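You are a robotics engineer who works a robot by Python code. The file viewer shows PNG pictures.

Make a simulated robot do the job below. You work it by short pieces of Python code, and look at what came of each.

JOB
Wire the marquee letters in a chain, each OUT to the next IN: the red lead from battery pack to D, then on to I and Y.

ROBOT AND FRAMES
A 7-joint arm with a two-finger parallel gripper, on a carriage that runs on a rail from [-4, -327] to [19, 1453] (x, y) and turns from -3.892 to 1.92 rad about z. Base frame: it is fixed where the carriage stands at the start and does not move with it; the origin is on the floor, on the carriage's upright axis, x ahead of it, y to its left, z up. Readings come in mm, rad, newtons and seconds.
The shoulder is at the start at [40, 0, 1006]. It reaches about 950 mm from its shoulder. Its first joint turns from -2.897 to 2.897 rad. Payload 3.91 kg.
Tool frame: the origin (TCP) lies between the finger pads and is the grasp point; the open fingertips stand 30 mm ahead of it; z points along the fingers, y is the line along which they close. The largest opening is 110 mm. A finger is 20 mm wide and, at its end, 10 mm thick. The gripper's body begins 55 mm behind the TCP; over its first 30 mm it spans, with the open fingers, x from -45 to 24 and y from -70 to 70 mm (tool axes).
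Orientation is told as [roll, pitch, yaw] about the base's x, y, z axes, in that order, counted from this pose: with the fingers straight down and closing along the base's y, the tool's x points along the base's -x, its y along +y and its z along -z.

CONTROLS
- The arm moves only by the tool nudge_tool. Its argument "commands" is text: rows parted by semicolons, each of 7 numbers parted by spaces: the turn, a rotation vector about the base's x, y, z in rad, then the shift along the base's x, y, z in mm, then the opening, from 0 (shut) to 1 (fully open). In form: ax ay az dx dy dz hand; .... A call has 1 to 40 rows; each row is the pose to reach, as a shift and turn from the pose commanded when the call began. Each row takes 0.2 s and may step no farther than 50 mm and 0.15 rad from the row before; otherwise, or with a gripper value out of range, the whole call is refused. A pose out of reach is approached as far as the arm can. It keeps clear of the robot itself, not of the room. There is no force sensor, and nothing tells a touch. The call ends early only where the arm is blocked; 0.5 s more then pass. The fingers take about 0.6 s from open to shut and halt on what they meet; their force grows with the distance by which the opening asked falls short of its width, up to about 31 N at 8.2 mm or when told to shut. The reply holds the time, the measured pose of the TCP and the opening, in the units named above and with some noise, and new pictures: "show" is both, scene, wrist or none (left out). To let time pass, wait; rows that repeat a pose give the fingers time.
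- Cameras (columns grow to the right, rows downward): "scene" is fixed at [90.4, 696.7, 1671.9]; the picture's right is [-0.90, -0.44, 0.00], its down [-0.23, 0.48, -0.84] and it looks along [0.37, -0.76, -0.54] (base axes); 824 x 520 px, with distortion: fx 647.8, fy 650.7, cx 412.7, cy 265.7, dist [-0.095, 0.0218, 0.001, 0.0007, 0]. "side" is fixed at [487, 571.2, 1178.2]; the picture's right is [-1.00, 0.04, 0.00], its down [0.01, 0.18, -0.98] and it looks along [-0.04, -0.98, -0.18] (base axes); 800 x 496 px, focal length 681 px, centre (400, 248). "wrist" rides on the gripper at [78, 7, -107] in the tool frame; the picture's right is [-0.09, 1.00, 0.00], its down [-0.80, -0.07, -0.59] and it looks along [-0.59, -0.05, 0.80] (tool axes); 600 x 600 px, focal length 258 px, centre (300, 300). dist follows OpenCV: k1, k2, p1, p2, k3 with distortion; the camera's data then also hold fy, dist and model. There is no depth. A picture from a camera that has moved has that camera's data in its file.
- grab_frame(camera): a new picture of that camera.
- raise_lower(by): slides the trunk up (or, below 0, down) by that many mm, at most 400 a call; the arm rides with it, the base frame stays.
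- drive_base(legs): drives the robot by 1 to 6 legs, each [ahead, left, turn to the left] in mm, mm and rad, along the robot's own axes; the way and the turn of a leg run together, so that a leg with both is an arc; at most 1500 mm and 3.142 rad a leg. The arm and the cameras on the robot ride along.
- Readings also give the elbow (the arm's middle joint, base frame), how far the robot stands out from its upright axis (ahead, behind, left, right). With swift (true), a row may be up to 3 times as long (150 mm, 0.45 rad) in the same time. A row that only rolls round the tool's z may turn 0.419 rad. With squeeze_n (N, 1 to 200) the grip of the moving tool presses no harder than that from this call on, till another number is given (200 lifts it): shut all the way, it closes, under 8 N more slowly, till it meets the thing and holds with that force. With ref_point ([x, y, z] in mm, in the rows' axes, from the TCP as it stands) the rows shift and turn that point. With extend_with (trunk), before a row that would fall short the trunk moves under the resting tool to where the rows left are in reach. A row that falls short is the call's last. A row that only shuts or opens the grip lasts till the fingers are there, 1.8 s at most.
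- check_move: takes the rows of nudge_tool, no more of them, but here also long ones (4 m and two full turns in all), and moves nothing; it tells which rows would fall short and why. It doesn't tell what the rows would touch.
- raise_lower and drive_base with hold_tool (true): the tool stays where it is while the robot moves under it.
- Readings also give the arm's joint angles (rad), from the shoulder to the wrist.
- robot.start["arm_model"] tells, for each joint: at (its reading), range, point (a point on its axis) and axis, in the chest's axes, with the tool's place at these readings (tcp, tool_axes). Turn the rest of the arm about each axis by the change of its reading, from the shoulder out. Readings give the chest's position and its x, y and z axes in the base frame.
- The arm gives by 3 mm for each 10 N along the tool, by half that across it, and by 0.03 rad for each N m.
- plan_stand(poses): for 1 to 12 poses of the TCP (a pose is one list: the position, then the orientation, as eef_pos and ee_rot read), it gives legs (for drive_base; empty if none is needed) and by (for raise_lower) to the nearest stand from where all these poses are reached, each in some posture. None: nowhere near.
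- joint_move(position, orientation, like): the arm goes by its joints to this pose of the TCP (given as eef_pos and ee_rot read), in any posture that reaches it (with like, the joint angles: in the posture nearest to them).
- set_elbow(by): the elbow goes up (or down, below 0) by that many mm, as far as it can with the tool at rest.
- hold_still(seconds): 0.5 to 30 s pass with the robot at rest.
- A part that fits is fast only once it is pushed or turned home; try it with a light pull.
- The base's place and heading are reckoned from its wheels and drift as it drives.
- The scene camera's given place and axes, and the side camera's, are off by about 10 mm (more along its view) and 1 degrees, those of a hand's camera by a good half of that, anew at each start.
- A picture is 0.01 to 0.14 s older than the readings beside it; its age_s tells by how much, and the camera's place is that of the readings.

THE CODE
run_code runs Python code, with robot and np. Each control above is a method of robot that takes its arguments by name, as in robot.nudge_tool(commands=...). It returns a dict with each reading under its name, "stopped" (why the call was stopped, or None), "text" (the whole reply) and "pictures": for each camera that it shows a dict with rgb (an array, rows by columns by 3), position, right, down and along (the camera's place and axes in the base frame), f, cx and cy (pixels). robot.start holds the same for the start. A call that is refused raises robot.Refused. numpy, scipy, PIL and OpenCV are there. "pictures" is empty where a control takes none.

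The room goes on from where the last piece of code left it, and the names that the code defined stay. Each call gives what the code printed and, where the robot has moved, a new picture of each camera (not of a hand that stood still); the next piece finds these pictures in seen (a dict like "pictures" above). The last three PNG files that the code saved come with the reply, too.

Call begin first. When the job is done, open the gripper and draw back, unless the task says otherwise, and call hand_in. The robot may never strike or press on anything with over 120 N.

Request:
begin()

```text
The code runs in /workdir/runs/start0.
time_s: 0.0
eef_pos: [176.0, -404.2, 1177.1]
ee_rot: [-0.002, 0.001, -0.002]
gripper_width: 109.9
joint angles: [1.051, 0.07, -0.208, 1.609, 0.014, 1.464, -1.26]
elbow: [61.1, -57.6, 1380.2]
trunk travel left (down, up): [-451.0, 139.0]
robot x, y, heading: [0.1, 4.9, -0.0]
stands out: [225.0, 209.0, 1664.0, 539.0]
chest position: [-0.6, -0.5, 1005.8]
chest axes: [[1.0, 0.0, 0.0], [0.0, 1.0, 0.0], [0.0, 0.0, 1.0]]
at 0 s; pictures: scene, wrist, side
```

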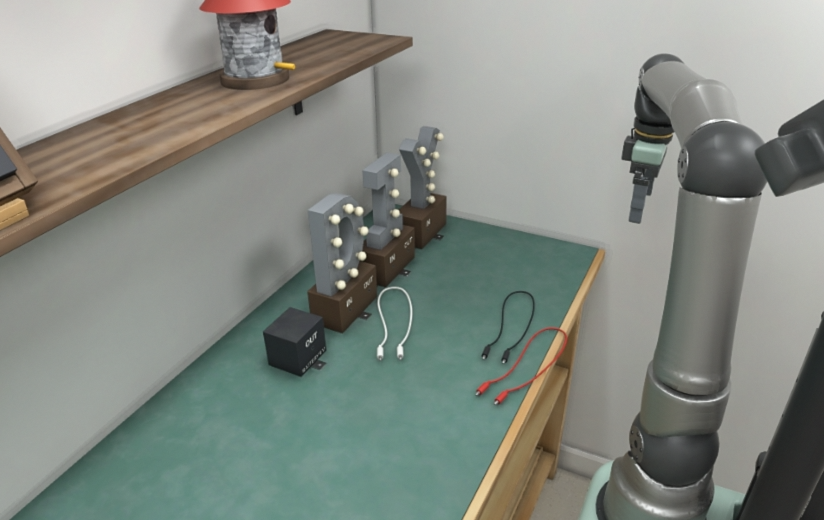

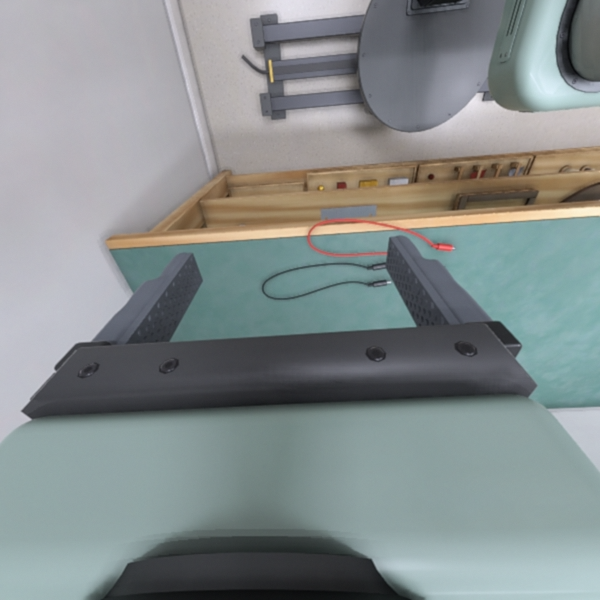

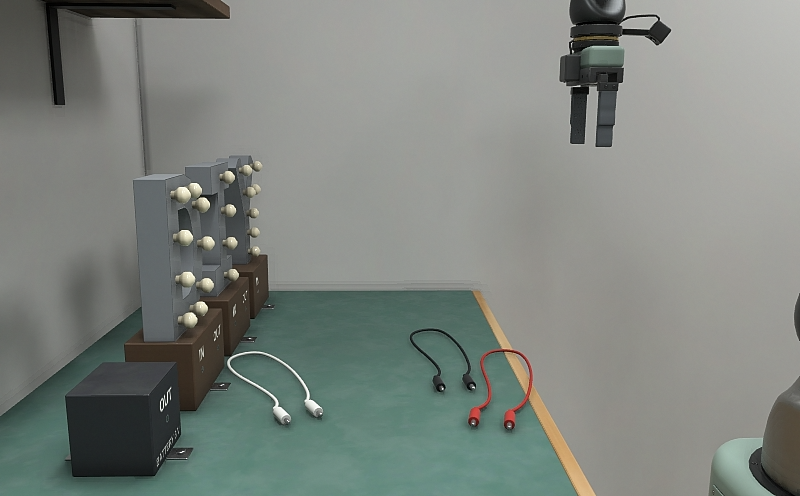

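```python
import numpy as np, cv2
from PIL import Image
s=robot.start
for k,v in s.items():
    if k!='pictures': print(k, v)
for k,p in s['pictures'].items():
    print(k,{a:(b if a!='rgb' else b.shape) for a,b in p.items()})
def crop(p,box,sc,name):
    im=Image.fromarray(p['rgb']).crop(box)
    im=im.resize((int(im.width*sc),int(im.height*sc)),Image.LANCZOS); im.save(name)
crop(s['pictures']['scene'],(240,110,620,430),3,'a.png')
crop(s['pictures']['side'],(40,130,600,496),2.4,'b.png')
```

```text
stopped None
text time_s: 0.0
eef_pos: [176.0, -404.2, 1177.1]
ee_rot: [-0.002, 0.001, -0.002]
gripper_width: 109.9
joint angles: [1.051, 0.07, -0.208, 1.609, 0.014, 1.464, -1.26]
elbow: [61.1, -57.6, 1380.2]
trunk travel left (down, up): [-451.0, 139.0]
robot x, y, heading: [0.1, 4.9, -0.0]
stands out: [225.0, 209.0, 1664.0, 539.0]
chest position: [-0.6, -0.5, 1005.8]
chest axes: [[1.0, 0.0, 0.0], [0.0, 1.0, 0.0], [0.0, 0.0, 1.0]]
time_s 0.0
eef_pos [176.0, -404.2, 1177.1]
ee_rot [-0.002, 0.001, -0.002]
gripper_width 109.9
joint angles [1.051, 0.07, -0.208, 1.609, 0.014, 1.464, -1.26]
elbow [61.1, -57.6, 1380.2]
trunk travel left (down, up) [-451.0, 139.0]
robot x, y, heading [0.1, 4.9, -0.0]
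stands out [225.0, 209.0, 1664.0, 539.0]
chest position [-0.6, -0.5, 1005.8]
chest axes [[1.0, 0.0, 0.0], [0.0, 1.0, 0.0], [0.0, 0.0, 1.0]]
arm_model {'at': [1.05016, 0.06929, -0.20822, 1.60972, 0.01449, 1.46398, -1.2596], 'range': [[-2.86234, 2.86234], [-1.46608, 2.05949], [-2.56563, 2.56563], [0.03491, 2.56563], [-2.86234, 2.86234], [-2.00713, 2.00713], [-3.00197, 3.00197]], 'point': [[40.0, 0.0, -160.0], [40.0, 0.0, 0.0], [43.9, -6.9, 113.7], [64.7, -58.7, 376.5], [101.5, -171.5, 401.8], [176.0, -403.2, 375.7], [176.0, -403.2, 305.7]], 'axis': [[0.0, 0.0, -1.0], [0.8675, 0.4974, 0.0], [0.0345, -0.0601, 0.9976], [0.9514, 0.3077, -0.0143], [0.3045, -0.9465, -0.1065], [0.952, 0.3062, 0.0], [0.0, 0.0, -1.0]], 'slides': [False, False, False, False, False, False, False], 'tcp': [176.1, -403.2, 170.7], 'tool_axes': [[-1.0, 0.0, 0.0], [0.0, 1.0, 0.0], [0.0, 0.0, -1.0]]}
scene {'position': array([  90.4,  696.7, 1671.9]), 'right': array([-0.9002, -0.4354,  0.    ]), 'down': array([-0.2335,  0.4827, -0.8441]), 'along': array([ 0.3676, -0.7599, -0.5362]), 'f': 647.8, 'cx': 412.7, 'cy': 265.7, 'fy': 650.7, 'dist': array([-0.095 ,  0.0218,  0.001 ,  0.0007,  0.    ]), 'model': 'radial', 'age_s': 0.051, 'rgb': (520, 824, 3)}
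wrist {'position': array([  97.9, -396.2, 1282.9]), 'right': array([8.91e-02, 9.96e-01, 4.00e-04]), 'down': array([ 0.8012, -0.0719,  0.594 ]), 'along': array([ 0.5917, -0.0527, -0.8044]), 'f': 257.9, 'cx': 300.0, 'cy': 300.0, 'age_s': 0.047, 'rgb': (600, 600, 3)}
side {'position': array([ 487. ,  571.2, 1178.2]), 'right': array([-0.999 ,  0.0441,  0.    ]), 'down': array([ 0.008 ,  0.1813, -0.9834]), 'along': array([-0.0434, -0.9824, -0.1815]), 'f': 681.4, 'cx': 400.0, 'cy': 248.0, 'age_s': 0.061, 'rgb': (496, 800, 3)}
at 0 s; pictures: a.png, b.png
```

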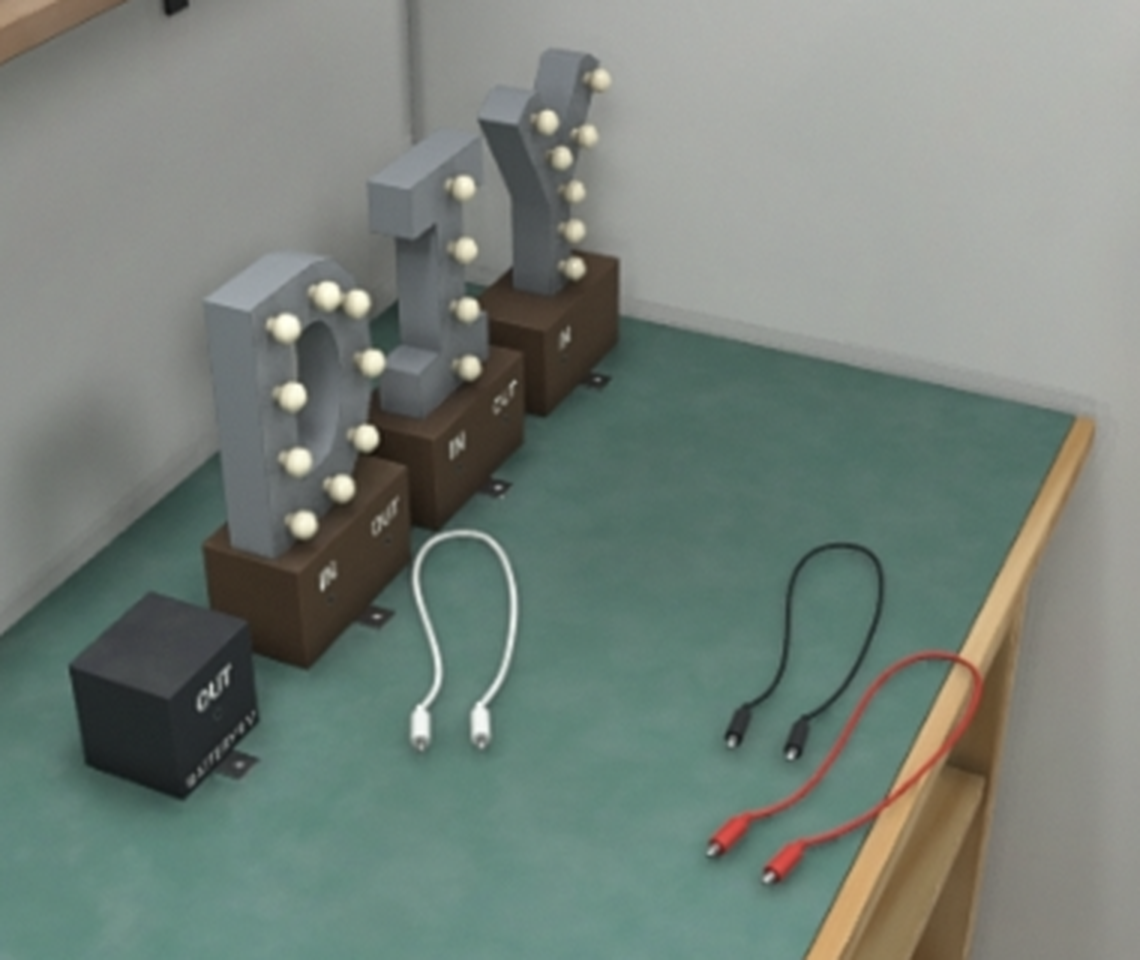

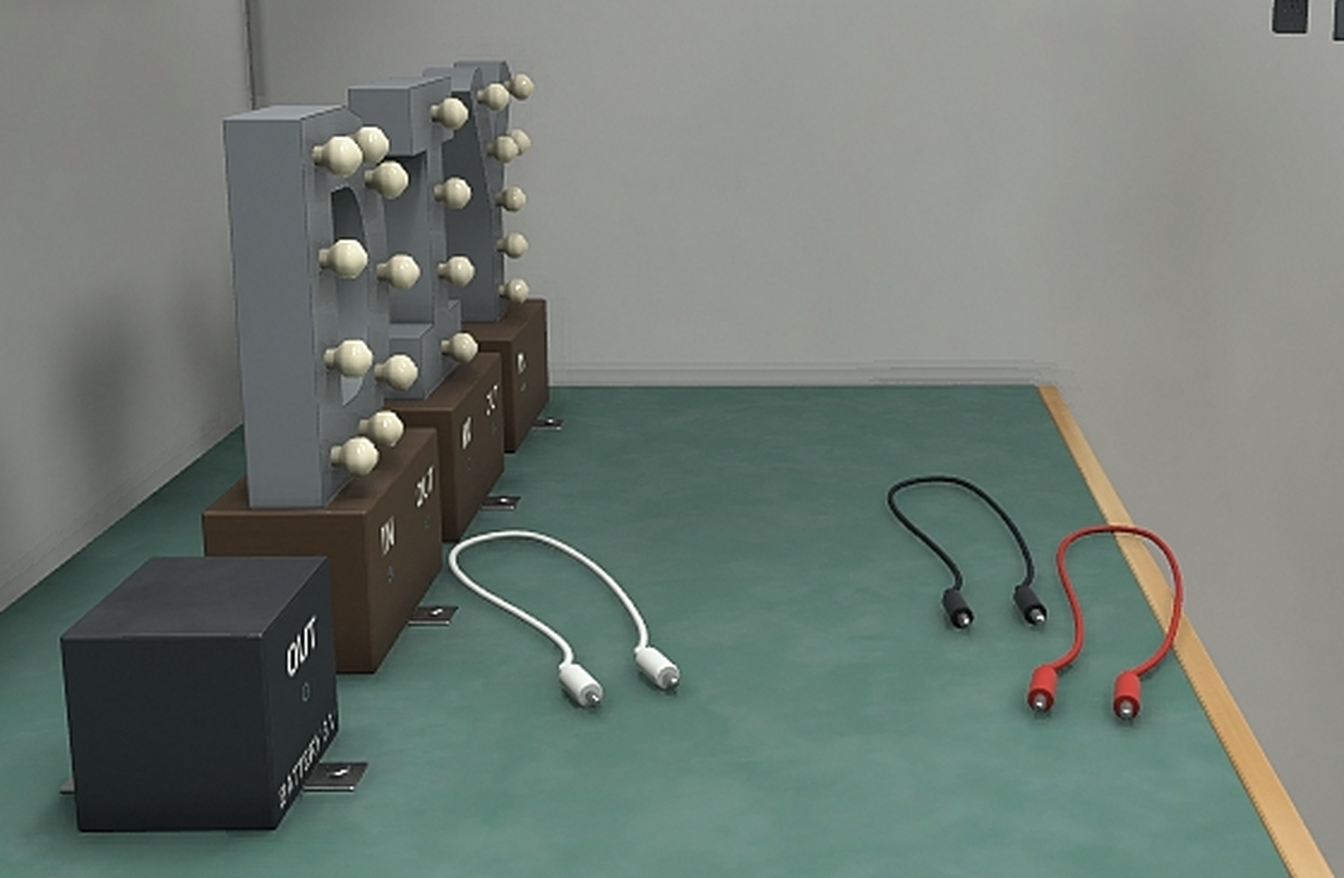

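```python
from scipy.spatial.transform import Rotation as Rot
def Rc(p): return np.array([p['right'],p['down'],p['along']],float)
def Kd(p):
    K=np.array([[p['f'],0,p['cx']],[0,p.get('fy',p['f']),p['cy']],[0,0,1.]])
    return K,np.array(p.get('dist',np.zeros(5)),float)
def ray(p,uv):
    K,d=Kd(p)
    x=cv2.undistortPoints(np.array([[uv]],float),K,d)[0,0]
    v=Rc(p).T@np.array([x[0],x[1],1.]); return np.array(p['position'],float),v/np.linalg.norm(v)
def proj(p,X):
    K,d=Kd(p); X=np.atleast_2d(np.array(X,float))
    Y=(X-p['position'])@Rc(p).T
    return cv2.projectPoints(Y,np.zeros(3),np.zeros(3),K,d)[0][:,0].squeeze()
def tri(obs):
    A=np.zeros((3,3));b=np.zeros(3);rs=[ray(p,uv) for p,uv in obs]
    for o,v in rs:
        M=np.eye(3)-np.outer(v,v);A+=M;b+=M@o
    X=np.linalg.solve(A,b)
    return X,[round(float(np.linalg.norm(np.cross(X-o,v))),2) for o,v in rs]
def onz(p,uv,z):
    o,v=ray(p,uv); return o+v*(z-o[2])/v[2]
np.set_printoptions(precision=2,suppress=True,linewidth=150)
P0=s['pictures']
A=lambda u,v:(240+u/3,110+v/3)
B=lambda u,v:(40+u/2.4,130+v/2.4)
pts={'w1':((421,745),(594,698)),'w2':((481,742),(673,678)),'k1':((732,741),(963,618)),'k2':((792,753),(1038,617)),
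'r1':((712,851),(1040,706)),'r2':((769,878),(1127,710)),'batOUT':((218,714),(306,692)),'D_IN':((331,600),(391,573)),'D_OUT':((388,540),(427,522)),
'bat_top_fl':((167,698),(261,636)),'bat_top_fr':((248,622),(327,557)),'bat_bot_fl':((184,797),(277,829)),'bat_top_bl':((71,665),(62,638)),
'D_top_fl':((299,574),(365,513)),'D_bot_fl':((305,665),(374,672)),'Y_top_fr':((619,259),(546,299)),'tabcorner':((1093,421),(1056,386)),'tabB':((238,764),(340,774)),'tabD':((376,617),(436,613)),'tabI':((497,487),(503,501)),'tabY':((597,380),(551,423)),
'Dtop':((207,301),(224,121))}
for k,(a,b) in pts.items():
    print(k,*tri([(P0['scene'],A(*a)),(P0['side'],B(*b))]))
```

```text
w1 [ 577.23 -154.58  842.08] [6.57, 6.57]
w2 [ 541.84 -172.65  843.6 ] [6.1, 6.1]
k1 [ 394.1  -247.43  841.5 ] [5.55, 5.55]
k2 [ 353.91 -254.16  839.53] [4.27, 4.27]
r1 [ 368.75 -148.17  837.89] [4.36, 4.36]
r2 [ 328.83 -140.67  838.54] [4.32, 4.32]
batOUT [688.04 -85.88 878.81] [7.19, 7.19]
D_IN [ 684.41 -222.03  880.43] [7.65, 7.65]
D_OUT [ 684.33 -303.39  879.84] [7.34, 7.34]
bat_top_fl [690.02 -39.91 923.73] [6.29, 6.29]
bat_top_fr [ 687.97 -127.5   923.67] [7.19, 7.19]
bat_bot_fl [691.58 -46.69 838.1 ] [6.43, 6.43]
bat_top_bl [764.08 -39.47 924.22] [7.7, 7.7]
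D_top_fl [ 686.22 -187.38  923.77] [7.53, 7.53]
D_bot_fl [ 689.39 -193.49  840.93] [6.0, 6.0]
Y_top_fr [ 675.7  -701.93  928.14] [6.99, 6.99]
tabcorner [ 262.79 -762.62  839.42] [3.9, 3.9]
tabB [676.64 -86.84 840.65] [7.01, 7.01]
tabD [ 672.46 -261.92  842.93] [7.4, 7.4]
tabI [ 669.33 -450.37  843.77] [7.37, 7.37]
tabY [ 665.29 -636.05  845.05] [7.06, 7.06]
Dtop [ 740.79 -188.97 1112.24] [5.99, 5.99]
at 0 s; pictures: none, as the robot has not moved
```

```python
print('shelf',*tri([(P0['scene'],(412,42)),(P0['side'],(229,13))]))
R0=np.diag([-1.,1,-1])
def RM(rpy): return Rot.from_euler('xyz',rpy).as_matrix()@R0
def RPY(R): return Rot.from_matrix(R@R0.T).as_euler('xyz')
class S: pass
st=S(); st.p=np.array(s['eef_pos'],float); st.R=RM([0,0,0]); st.g=1.0; st.last=s
def brief(r):
    print('t',r['time_s'],'pos',r['eef_pos'],'rot',r['ee_rot'],'w',r['gripper_width'],'stop',r['stopped'],'| cmd',st.p,np.round(RPY(st.R),3).tolist())
def rows_to(wps,step=30,astep=0.1):
    rows=[];p,R,g=st.p,st.R,st.g
    for (p1,R1,g1) in wps:
        p1=p if p1 is None else np.array(p1,float); R1=R if R1 is None else R1; g1=g if g1 is None else g1
        rv=Rot.from_matrix(R1@R.T).as_rotvec()
        n=max(1,int(np.ceil(max(np.linalg.norm(p1-p)/step,np.linalg.norm(rv)/astep)-1e-9)))
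        for i in range(1,n+1):
            rows.append((p+(p1-p)*i/n,Rot.from_rotvec(rv*i/n).as_matrix()@R,g1))
        p,R,g=p1,R1,g1
    return rows
def fmt(rows):
    return '; '.join(' '.join('%.5f'%x for x in [*Rot.from_matrix(R@st.R.T).as_rotvec(),*(p-st.p),g]) for p,R,g in rows)
def path(wps,step=30,astep=0.1,show=None,quiet=False,**kw):
    rows=rows_to(wps,step,astep)
    while rows:
        ch,rows=rows[:40],rows[40:]
        a=dict(commands=fmt(ch),**kw)
        if show and not rows: a['show']=show
        r=robot.nudge_tool(**a)
        st.p,st.R,st.g=ch[-1]; st.last=r
        if r['stopped'] or np.linalg.norm(np.array(r['eef_pos'])-st.p)>8:
            print('!!',r['text']); st.bad=True
            raise RuntimeError('move fell short')
    if not quiet: brief(r)
    return r
def go(p=None,rpy=None,g=None,R=None,**kw):
    return path([(p,RM(rpy) if rpy is not None else R,g)],**kw)
def chk(wps):
    rows=rows_to(wps,1e9,1.0); print(robot.check_move(commands=fmt(rows))['text'])
chk([([400,-50,1130],RM([0,-0.4,0]),1)])
r=path([([330,-300,1177],None,1),([400,-50,1130],RM([0,-0.4,0]),1)])
print(r['text'])
```

```text
shelf [ 703.28 -560.17 1345.06] [3.42, 3.42]
every row is in reach
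t 3.7 pos [401.2, -47.9, 1131.7] rot [0.001, -0.397, 0.004] w 109.9 stop None | cmd [ 400.  -50. 1130.] [0.0, -0.4, 0.0]
time_s: 3.7
eef_pos: [401.2, -47.9, 1131.7]
ee_rot: [0.001, -0.397, 0.004]
gripper_width: 109.9
joint angles: [0.571, -0.305, 0.314, 2.131, 0.239, 0.925, -0.365]
elbow: [-20.9, 53.3, 1376.7]
joints allow a turn about the tool's z of: [0.349, -4.014]
trunk travel left (down, up): [-451.0, 139.0]
robot x, y, heading: [0.1, 4.9, -0.0]
stands out: [422.0, 209.0, 1664.0, 539.0]
chest position: [-0.6, -0.6, 1005.7]
chest axes: [[1.0, 0.0, 0.0], [0.0, 1.0, 0.0001], [0.0, -0.0001, 1.0]]
at 4 s; pictures: scene, wrist, side
```

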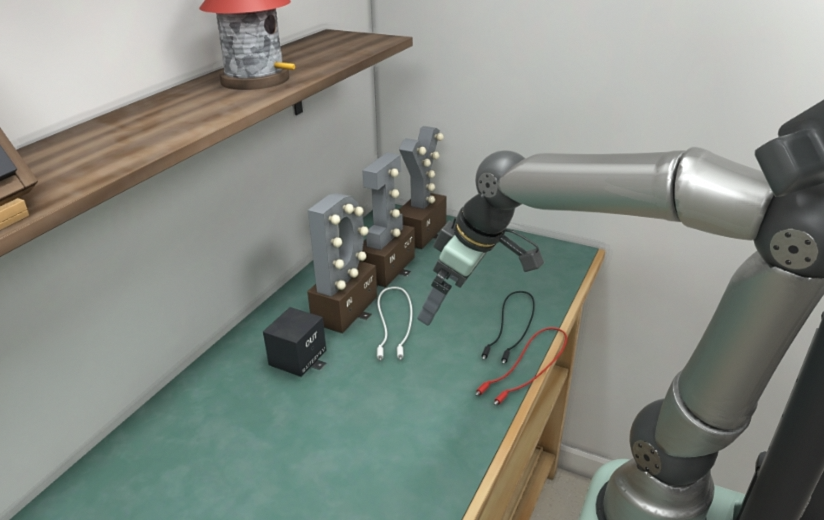

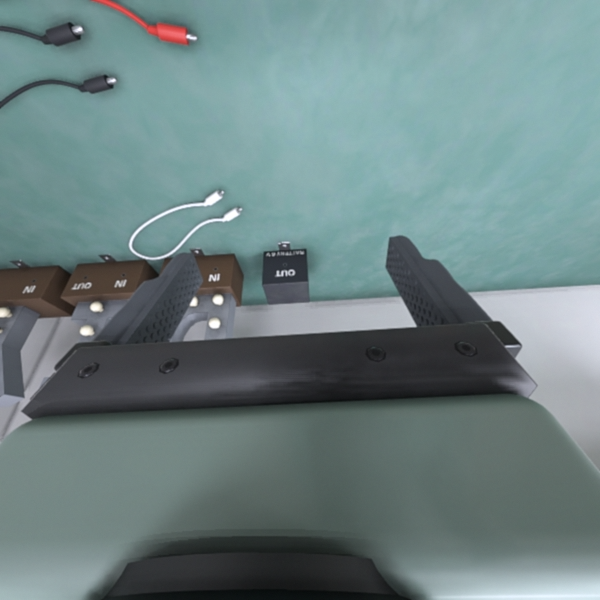

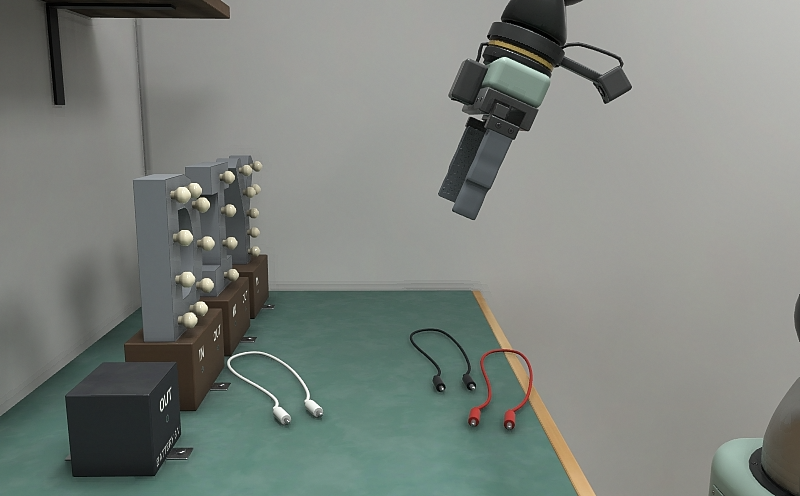

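```python
poses=[[640,-86,890,0,-0.6,0],[640,-600,890,0,-0.6,0],[330,-150,870,0,-0.6,1.57],[560,-160,870,0,-0.6,1.57]]
print(robot.plan_stand(poses=poses)['text'])
r=robot.drive_base(legs=[[-3.5,-270,0]])
print(r['text'])
```

```text
legs: [[-3.7, -285.4, 0.0]]
by: 0.0
time_s: 5.8
eef_pos: [399.1, -317.3, 1131.1]
ee_rot: [0.0, -0.397, 0.007]
gripper_width: 109.9
joint angles: [0.571, -0.305, 0.312, 2.131, 0.241, 0.927, -0.368]
elbow: [-24.4, -217.0, 1380.8]
trunk travel left (down, up): [-451.0, 139.0]
robot x, y, heading: [-2.8, -270.7, 0.005]
stands out: [422.0, 209.0, 1934.0, 269.0]
chest position: [-3.2, -270.3, 1005.2]
chest axes: [[1.0, 0.0032, -0.0001], [-0.0032, 1.0, 0.0001], [0.0001, -0.0001, 1.0]]
at 6 s; pictures: scene, wrist, side
```

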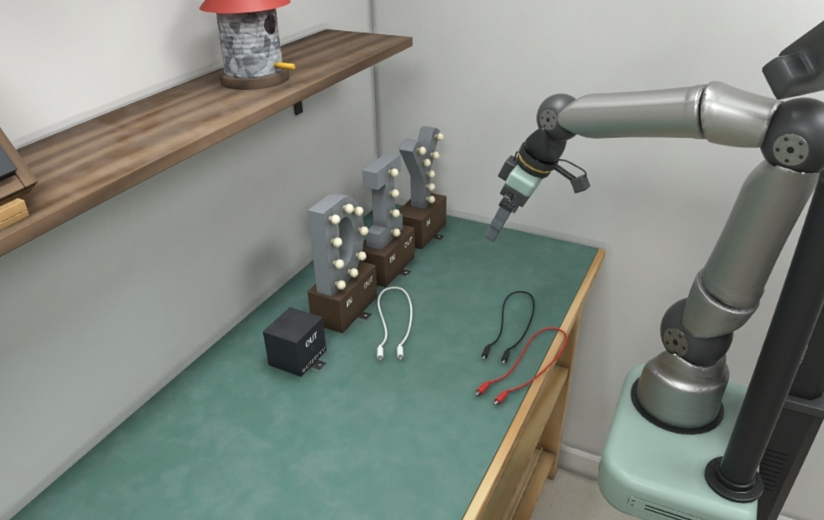

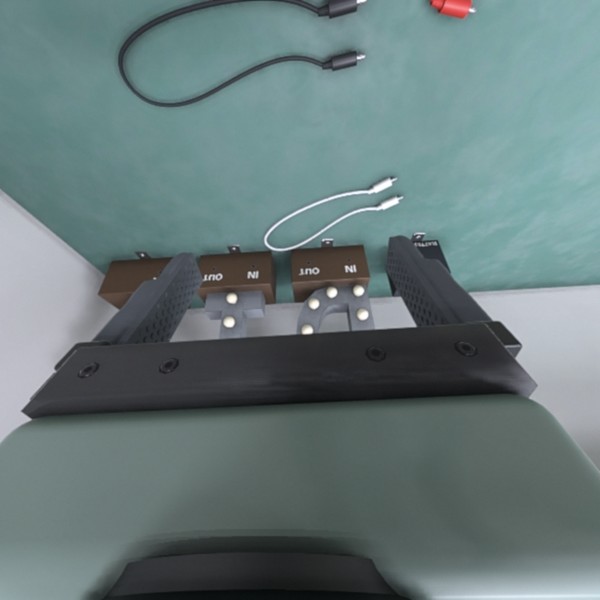

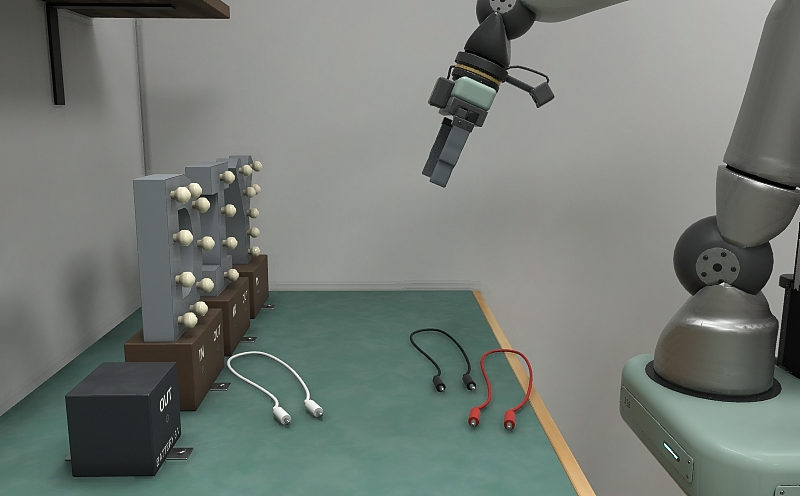

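```python
st.p=np.array([397.6,-318.4,1129.5]); st.R=Rot.from_rotvec([0,0,0.0032]).as_matrix()@st.R
V={}
def snap(name,cams=('wrist',),n=1):
    out={}
    ps=[];Rs=[]
    for c in cams:
        ims=[]
        for i in range(n):
            r=robot.grab_frame(camera=c); p=dict(r['pictures'][c]); ims.append(p['rgb'].astype(np.float32))
            if 'eef_pos' in r: ps.append(r['eef_pos']);Rs.append(r['ee_rot'])
        p['rgb']=np.clip(np.mean(ims,0)+.5,0,255).astype(np.uint8); out[c]=p
    if not ps: ps=[st.last['eef_pos']];Rs=[st.last['ee_rot']]
    out['p']=np.mean(ps,0); out['R']=Rot.from_matrix([RM(x) for x in Rs]).mean().as_matrix(); out['cmd']=(st.p.copy(),st.R.copy()); out['ps']=np.array(ps); out['Rs']=np.array(Rs)
    V[name]=out; return out
go([570,-260,930],[0,-0.65,0])
v=snap('c1',('wrist','side','scene'),3)
print(v['ps'],v['Rs']*1000)
print(robot.grab_frame(camera='wrist')['text'])
crop(v['wrist'],(100,100,500,400),3,'a.png')
```

```text
t 8.3 pos [570.6, -257.8, 932.7] rot [0.0, -0.65, 0.01] w 109.9 stop None | cmd [ 570. -260.  930.] [0.0, -0.65, -0.0]
[[ 570.6 -257.8  932.7]] [[   0. -650.   10.]]
taken
at 8 s; pictures: scene, wrist, side, a.png
```

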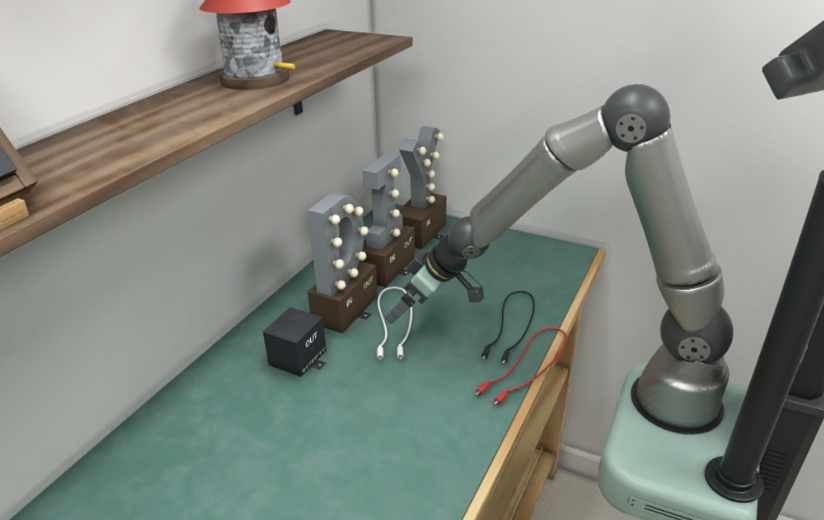

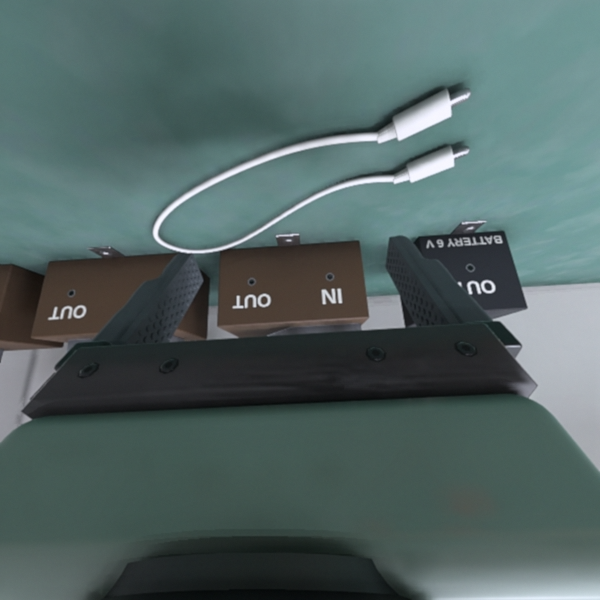

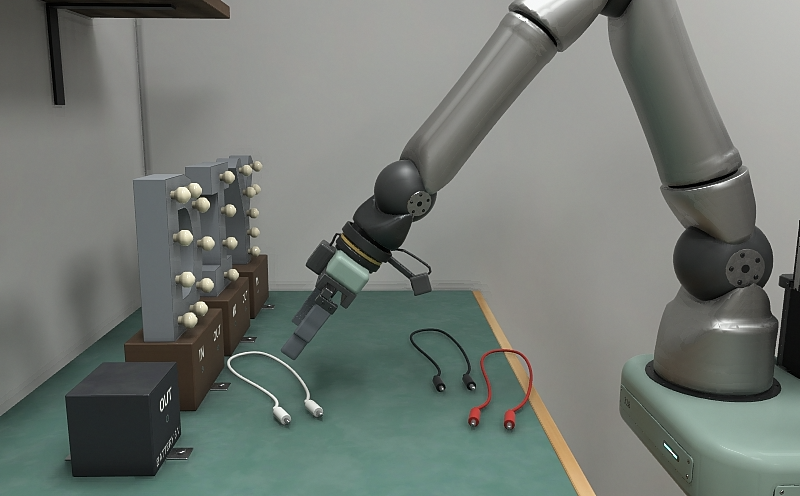

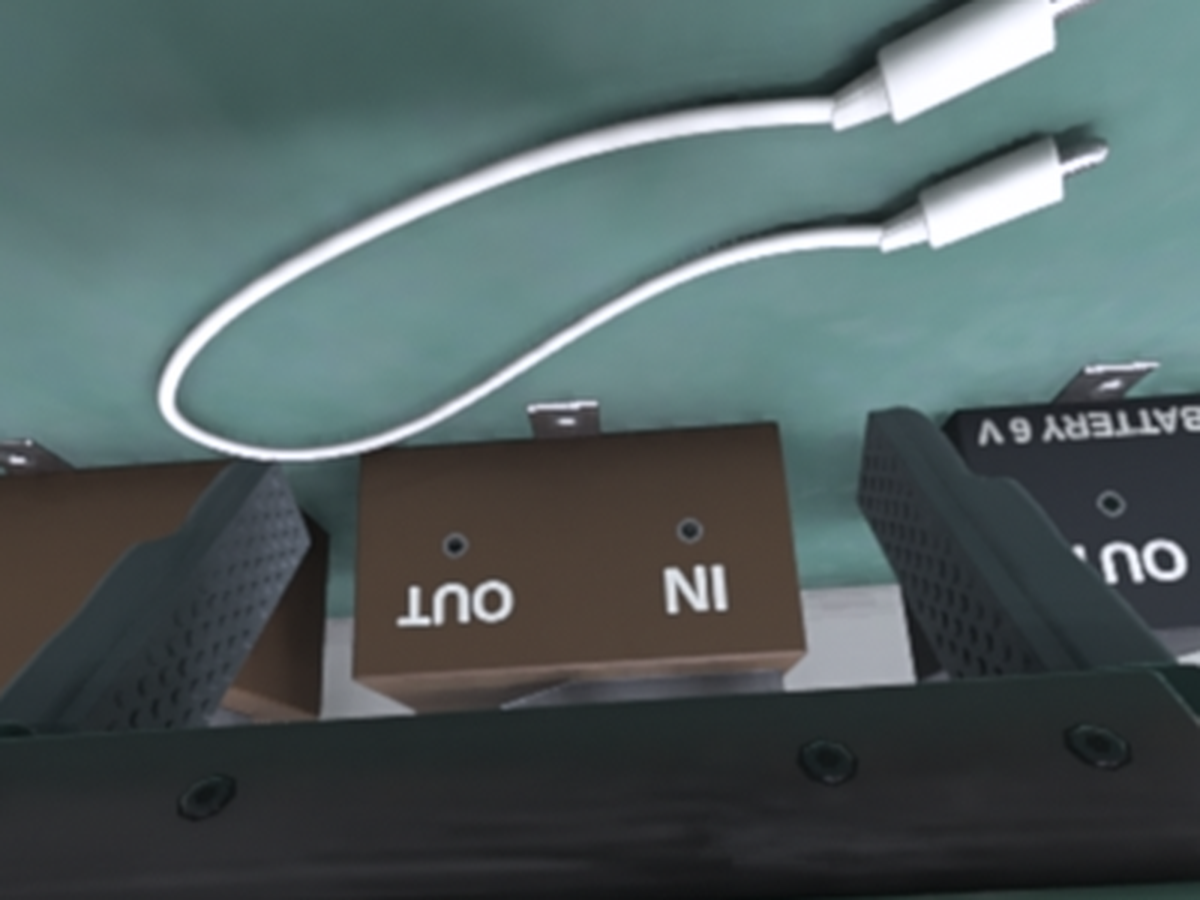

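```python
import time
t0=time.time()
for i in range(5):
    r=robot.grab_frame(camera='wrist'); p=r['pictures']['wrist']; print(p['position'],np.round(p['along'],4).tolist(),list(r.keys()))
print(time.time()-t0)
for i in range(6):
    r=robot.hold_still(seconds=0.5); print(r['time_s'],r['eef_pos'],r['ee_rot'],r['joint angles'],r['chest position'],r['gripper_width'])
print(time.time()-t0)
```

```text
[ 444.8 -252.8  969.9] [0.9578, -0.0457, -0.284] ['stopped', 'text', 'taken', 'pictures']
[ 444.8 -252.8  969.9] [0.9578, -0.0457, -0.284] ['stopped', 'text', 'taken', 'pictures']
[ 444.8 -252.8  969.9] [0.9578, -0.0457, -0.284] ['stopped', 'text', 'taken', 'pictures']
[ 444.8 -252.8  969.9] [0.9578, -0.0457, -0.284] ['stopped', 'text', 'taken', 'pictures']
[ 444.8 -252.8  969.9] [0.9578, -0.0457, -0.284] ['stopped', 'text', 'taken', 'pictures']
2.4055235385894775
8.8 [570.4, -257.7, 932.6] [-0.002, -0.65, 0.01] [-0.035, 0.323, -0.009, 2.147, -0.532, 0.026, 0.55] [-2.3, -271.1, 1005.2] 109.9
9.3 [570.4, -257.7, 932.6] [-0.002, -0.65, 0.01] [-0.035, 0.323, -0.009, 2.147, -0.531, 0.026, 0.55] [-2.3, -271.1, 1005.2] 109.9
9.8 [570.4, -257.7, 932.6] [-0.002, -0.65, 0.01] [-0.035, 0.323, -0.009, 2.147, -0.531, 0.026, 0.55] [-2.3, -271.1, 1005.2] 109.9
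10.3 [570.4, -257.7, 932.6] [-0.002, -0.65, 0.01] [-0.035, 0.323, -0.009, 2.147, -0.531, 0.026, 0.55] [-2.3, -271.1, 1005.2] 109.9
10.8 [570.4, -257.7, 932.6] [-0.002, -0.65, 0.01] [-0.035, 0.323, -0.009, 2.147, -0.531, 0.026, 0.55] [-2.3, -271.1, 1005.2] 109.9
11.3 [570.4, -257.7, 932.6] [-0.002, -0.65, 0.01] [-0.035, 0.323, -0.009, 2.147, -0.531, 0.026, 0.55] [-2.3, -271.1, 1005.2] 109.9
3.6903481483459473
at 11 s; pictures: scene, wrist, side
```

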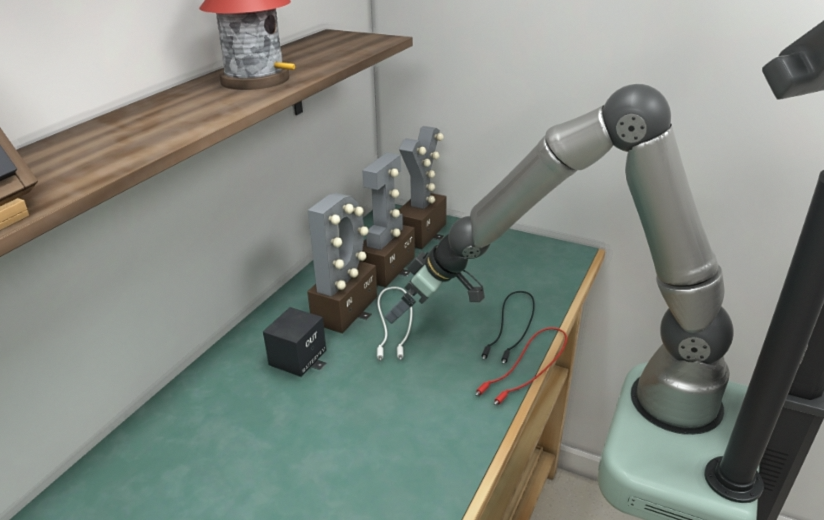

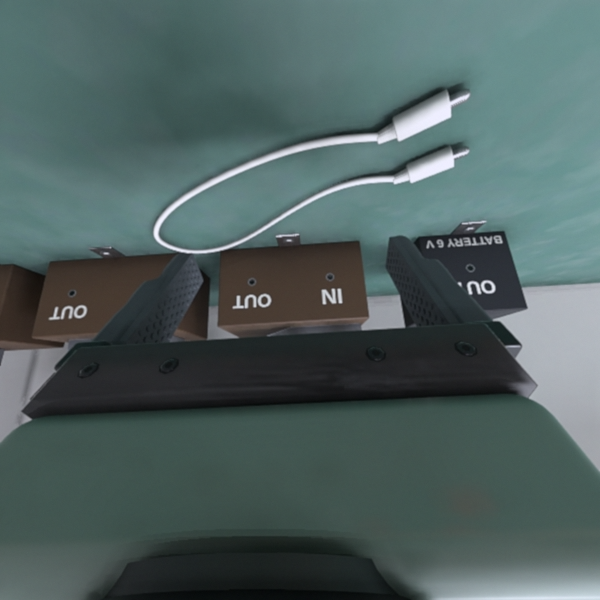

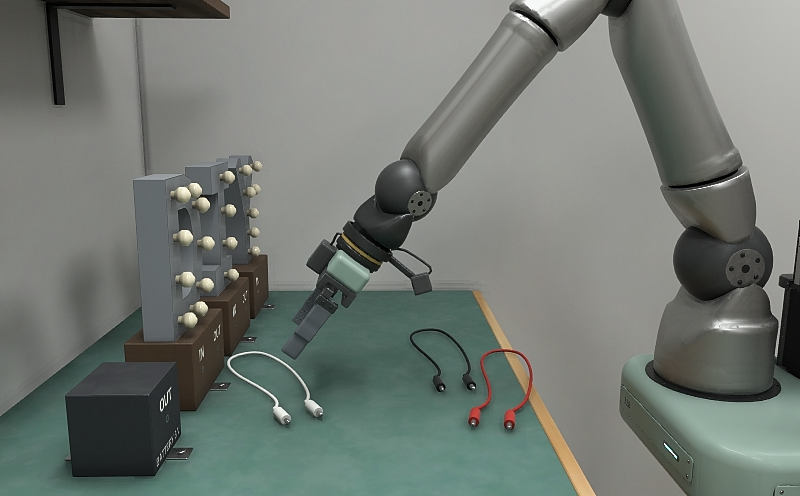

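```python
go([540,-260,1100],[0,-0.65,0])
r=robot.raise_lower(by=-120); print(r['text'])
st.p=st.p+np.array([0,0,-120.]); st.last=r
def snap(name,cams=('wrist',),n=1,settle=True):
    r=robot.hold_still(seconds=0.5) if settle else st.last
    st.last=r
    out={'p':np.array(r['eef_pos']),'R':RM(r['ee_rot']),'w':r['gripper_width'],'q':r['joint angles'],'cmd':(st.p.copy(),st.R.copy())}
    for c in cams:
        ims=[]
        for i in range(n):
            p=dict(robot.grab_frame(camera=c)['pictures'][c]); ims.append(p['rgb'].astype(np.float32))
        p['rgb']=np.clip(np.mean(ims,0)+.5,0,255).astype(np.uint8); out[c]=p
    V[name]=out; return out
views=[([600,-260,920],[0,-0.65,0]),([600,-150,920],[0,-0.65,0]),([620,-85,905],[0,-0.65,0]),([590,-150,930],[0,-0.6,0.45]),([590,-170,930],[0,-0.6,-0.45])]
for i,(p,e) in enumerate(views):
    go(p,e); v=snap('k%d'%i); print(v['q'])
def sheet(names,cam,box,sc,name,cols=3):
    ims=[np.array(Image.fromarray(V[n][cam]['rgb']).crop(box).resize((int((box[2]-box[0])*sc),int((box[3]-box[1])*sc)),Image.LANCZOS)) for n in names]
    while len(ims)%cols: ims.append(ims[0]*0)
    Image.fromarray(np.vstack([np.hstack(ims[i:i+cols]) for i in range(0,len(ims),cols)])).save(name)
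sheet(['k%d'%i for i in range(5)],'wrist',(0,0,600,400),1,'a.png')
```

```text
t 13.1 pos [539.8, -258.6, 1102.7] rot [-0.003, -0.647, 0.009] w 109.9 stop None | cmd [ 540. -260. 1100.] [-0.0, -0.65, 0.0]
time_s: 15.1
eef_pos: [539.6, -257.7, 983.0]
ee_rot: [-0.004, -0.649, 0.008]
gripper_width: 109.9
joint angles: [0.461, 0.0, 0.489, 2.018, -0.035, 0.475, 0.047]
elbow: [74.0, -268.5, 1269.8]
trunk travel left (down, up): [-331.0, 259.0]
robot x, y, heading: [-6.0, -267.5, 0.006]
stands out: [569.0, 209.0, 1935.0, 269.0]
chest position: [-4.0, -271.4, 885.8]
chest axes: [[1.0, 0.0032, 0.0], [-0.0032, 1.0, 0.0], [0.0, 0.0, 1.0]]
t 16.1 pos [600.0, -256.7, 922.2] rot [-0.005, -0.646, 0.009] w 109.9 stop None | cmd [ 600. -260.  920.] [-0.0, -0.65, 0.0]
[0.344, 0.229, 0.424, 1.937, -0.332, 0.361, 0.305]
t 17.7 pos [599.3, -149.4, 922.9] rot [-0.003, -0.649, 0.007] w 109.9 stop None | cmd [ 600. -150.  920.] [-0.0, -0.65, 0.0]
[-0.016, 0.26, 0.29, 1.887, -0.586, 0.436, 0.733]
t 19.2 pos [620.2, -83.6, 908.6] rot [-0.005, -0.649, 0.009] w 109.9 stop None | cmd [620. -85. 905.] [-0.0, -0.65, 0.0]
[-0.166, 0.37, 0.271, 1.765, -0.719, 0.51, 0.93]
t 21.1 pos [590.3, -148.7, 932.7] rot [-0.003, -0.598, 0.451] w 109.9 stop None | cmd [ 590. -150.  930.] [-0.0, -0.6, 0.45]
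[0.515, 0.305, 0.798, 1.861, -0.166, 0.48, -0.131]
t 24.0 pos [588.7, -166.9, 932.3] rot [-0.004, -0.597, -0.443] w 109.9 stop None | cmd [ 590. -170.  930.] [-0.0, -0.6, -0.45]
[-0.112, 0.284, 0.257, 1.792, -0.733, 0.766, 1.25]
at 24 s; pictures: scene, wrist, side, a.png
```

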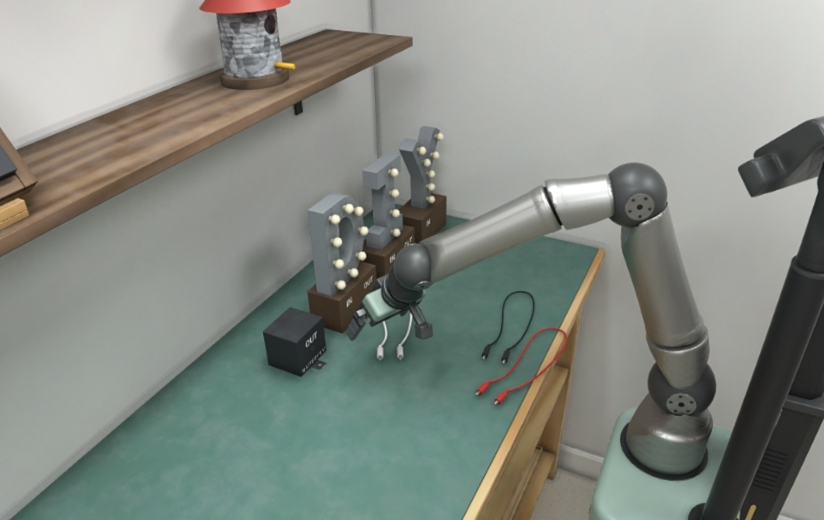

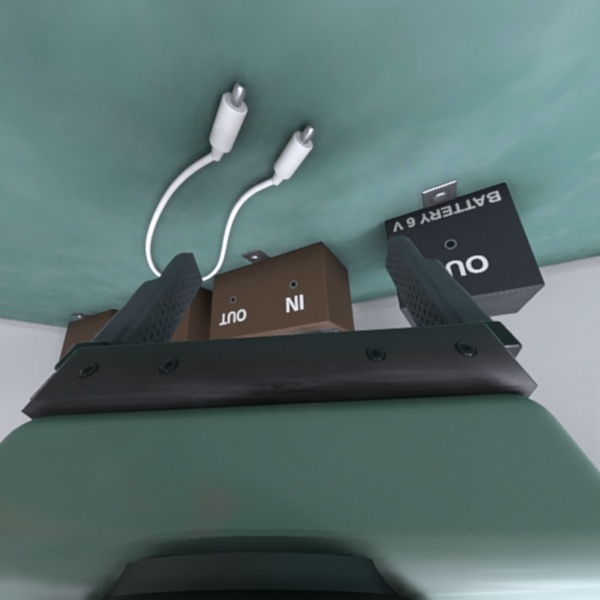

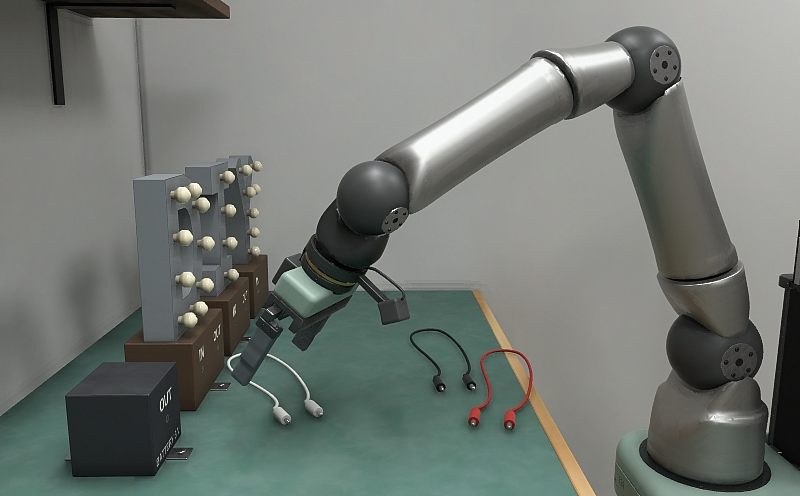

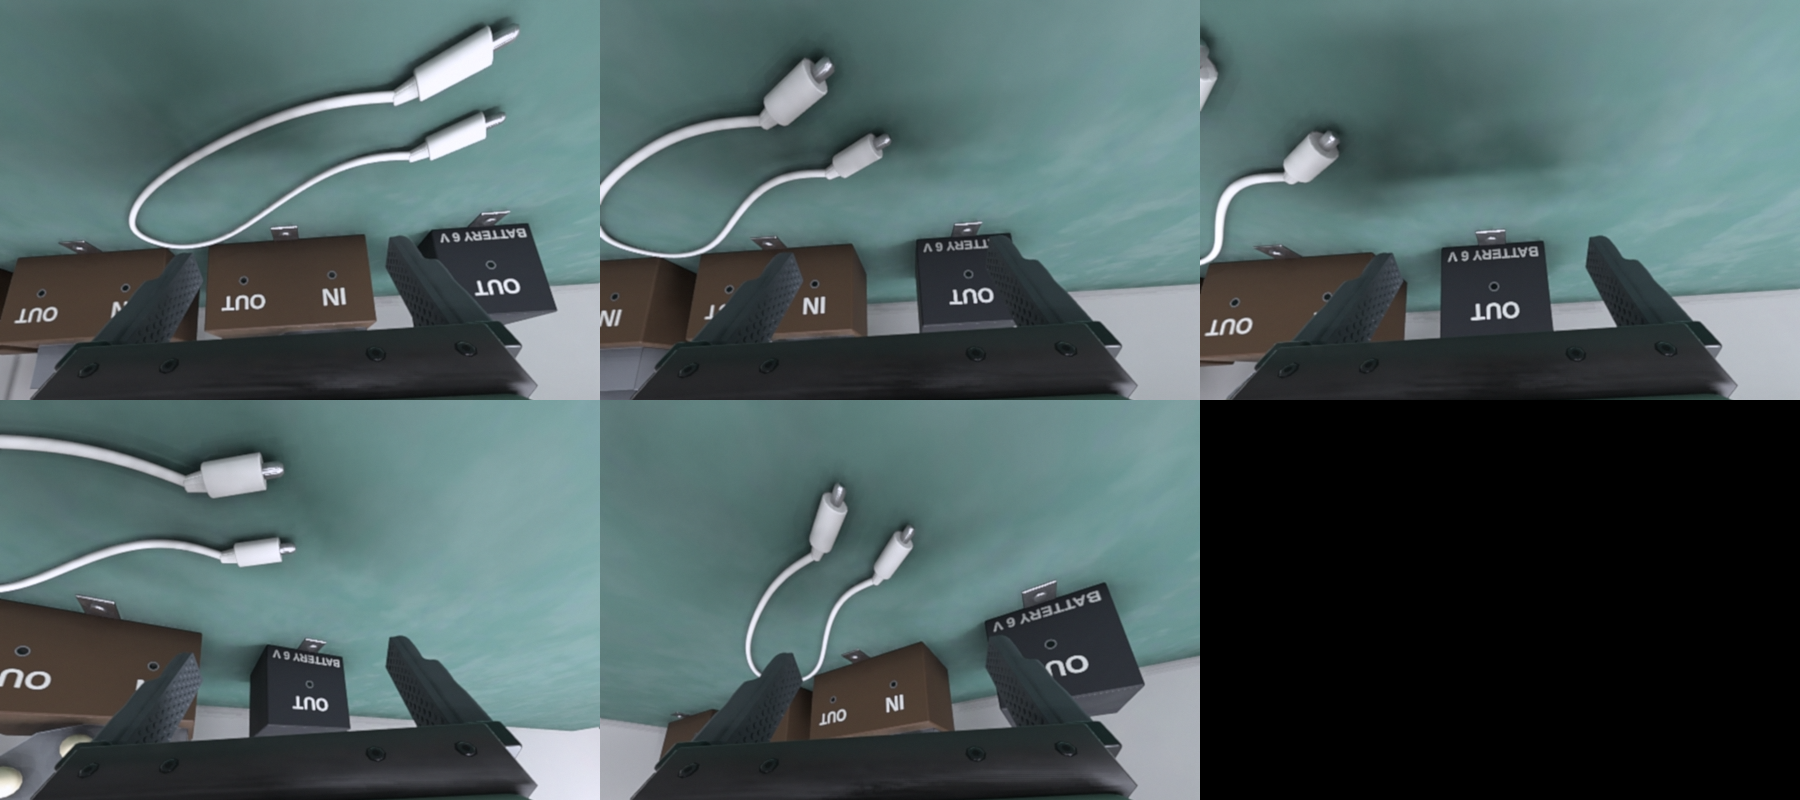

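```python
views=[([590,-260,950],[0.3,-0.6,0]),([590,-300,950],[-0.3,-0.6,0]),([590,-300,930],[0,-0.85,0]),([560,-350,915],[0,-0.4,0]),([620,-405,910],[0,-0.65,0]),([620,-490,905],[0,-0.65,0]),([620,-590,905],[0,-0.65,0]),([590,-560,930],[0,-0.6,-0.4]),([580,-430,930],[0,-0.6,0.4])]
for i,(p,e) in enumerate(views):
    go(p,e); v=snap('k%d'%(i+5)); print(v['q'])
sheet(['k%d'%i for i in range(5,14)],'wrist',(0,0,600,400),1,'a.png')
```

```text
t 26.3 pos [590.4, -257.2, 953.1] rot [0.3, -0.604, 0.006] w 109.9 stop None | cmd [ 590. -260.  950.] [0.3, -0.6, -0.0]
[0.805, 0.262, 0.806, 1.873, 0.305, 0.531, -0.384]
t 28.9 pos [589.0, -295.9, 952.3] rot [-0.298, -0.595, -0.001] w 109.9 stop None | cmd [ 590. -300.  950.] [-0.3, -0.6, 0.0]
[0.211, 0.199, 0.321, 1.873, -0.731, 0.635, 0.686]
t 30.6 pos [589.5, -296.3, 932.1] rot [-0.009, -0.847, 0.012] w 109.9 stop None | cmd [ 590. -300.  930.] [-0.0, -0.85, -0.0]
[0.576, 0.164, 0.552, 2.079, -0.419, 0.084, 0.328]
t 32.6 pos [559.0, -347.4, 917.5] rot [0.002, -0.401, 0.004] w 109.9 stop None | cmd [ 560. -350.  915.] [0.0, -0.4, -0.0]
[0.85, 0.283, 0.792, 1.869, -0.243, 0.681, 0.04]
t 34.0 pos [620.8, -403.3, 911.2] rot [-0.001, -0.646, 0.008] w 109.9 stop None | cmd [ 620. -405.  910.] [-0.0, -0.65, 0.0]
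[0.881, 0.398, 0.75, 1.819, -0.288, 0.398, -0.035]
t 35.5 pos [621.2, -487.5, 906.8] rot [-0.001, -0.644, 0.009] w 109.9 stop None | cmd [ 620. -490.  905.] [-0.0, -0.65, 0.0]
[1.066, 0.52, 0.836, 1.716, -0.29, 0.457, -0.204]
t 37.2 pos [621.4, -586.6, 907.7] rot [0.002, -0.647, 0.008] w 109.9 stop None | cmd [ 620. -590.  905.] [-0.0, -0.65, 0.0]
[1.175, 0.663, 0.864, 1.524, -0.278, 0.579, -0.391]
t 39.1 pos [589.7, -557.7, 932.8] rot [0.004, -0.601, -0.394] w 109.9 stop None | cmd [ 590. -560.  930.] [-0.0, -0.6, -0.4]
[0.929, 0.403, 0.555, 1.676, -0.328, 0.532, 0.162]
t 41.7 pos [579.9, -427.0, 931.5] rot [0.002, -0.598, 0.408] w 109.9 stop None | cmd [ 580. -430.  930.] [0.0, -0.6, 0.4]
[1.29, 0.534, 1.147, 1.77, -0.162, 0.658, -0.62]
at 42 s; pictures: scene, wrist, side, a.png
```

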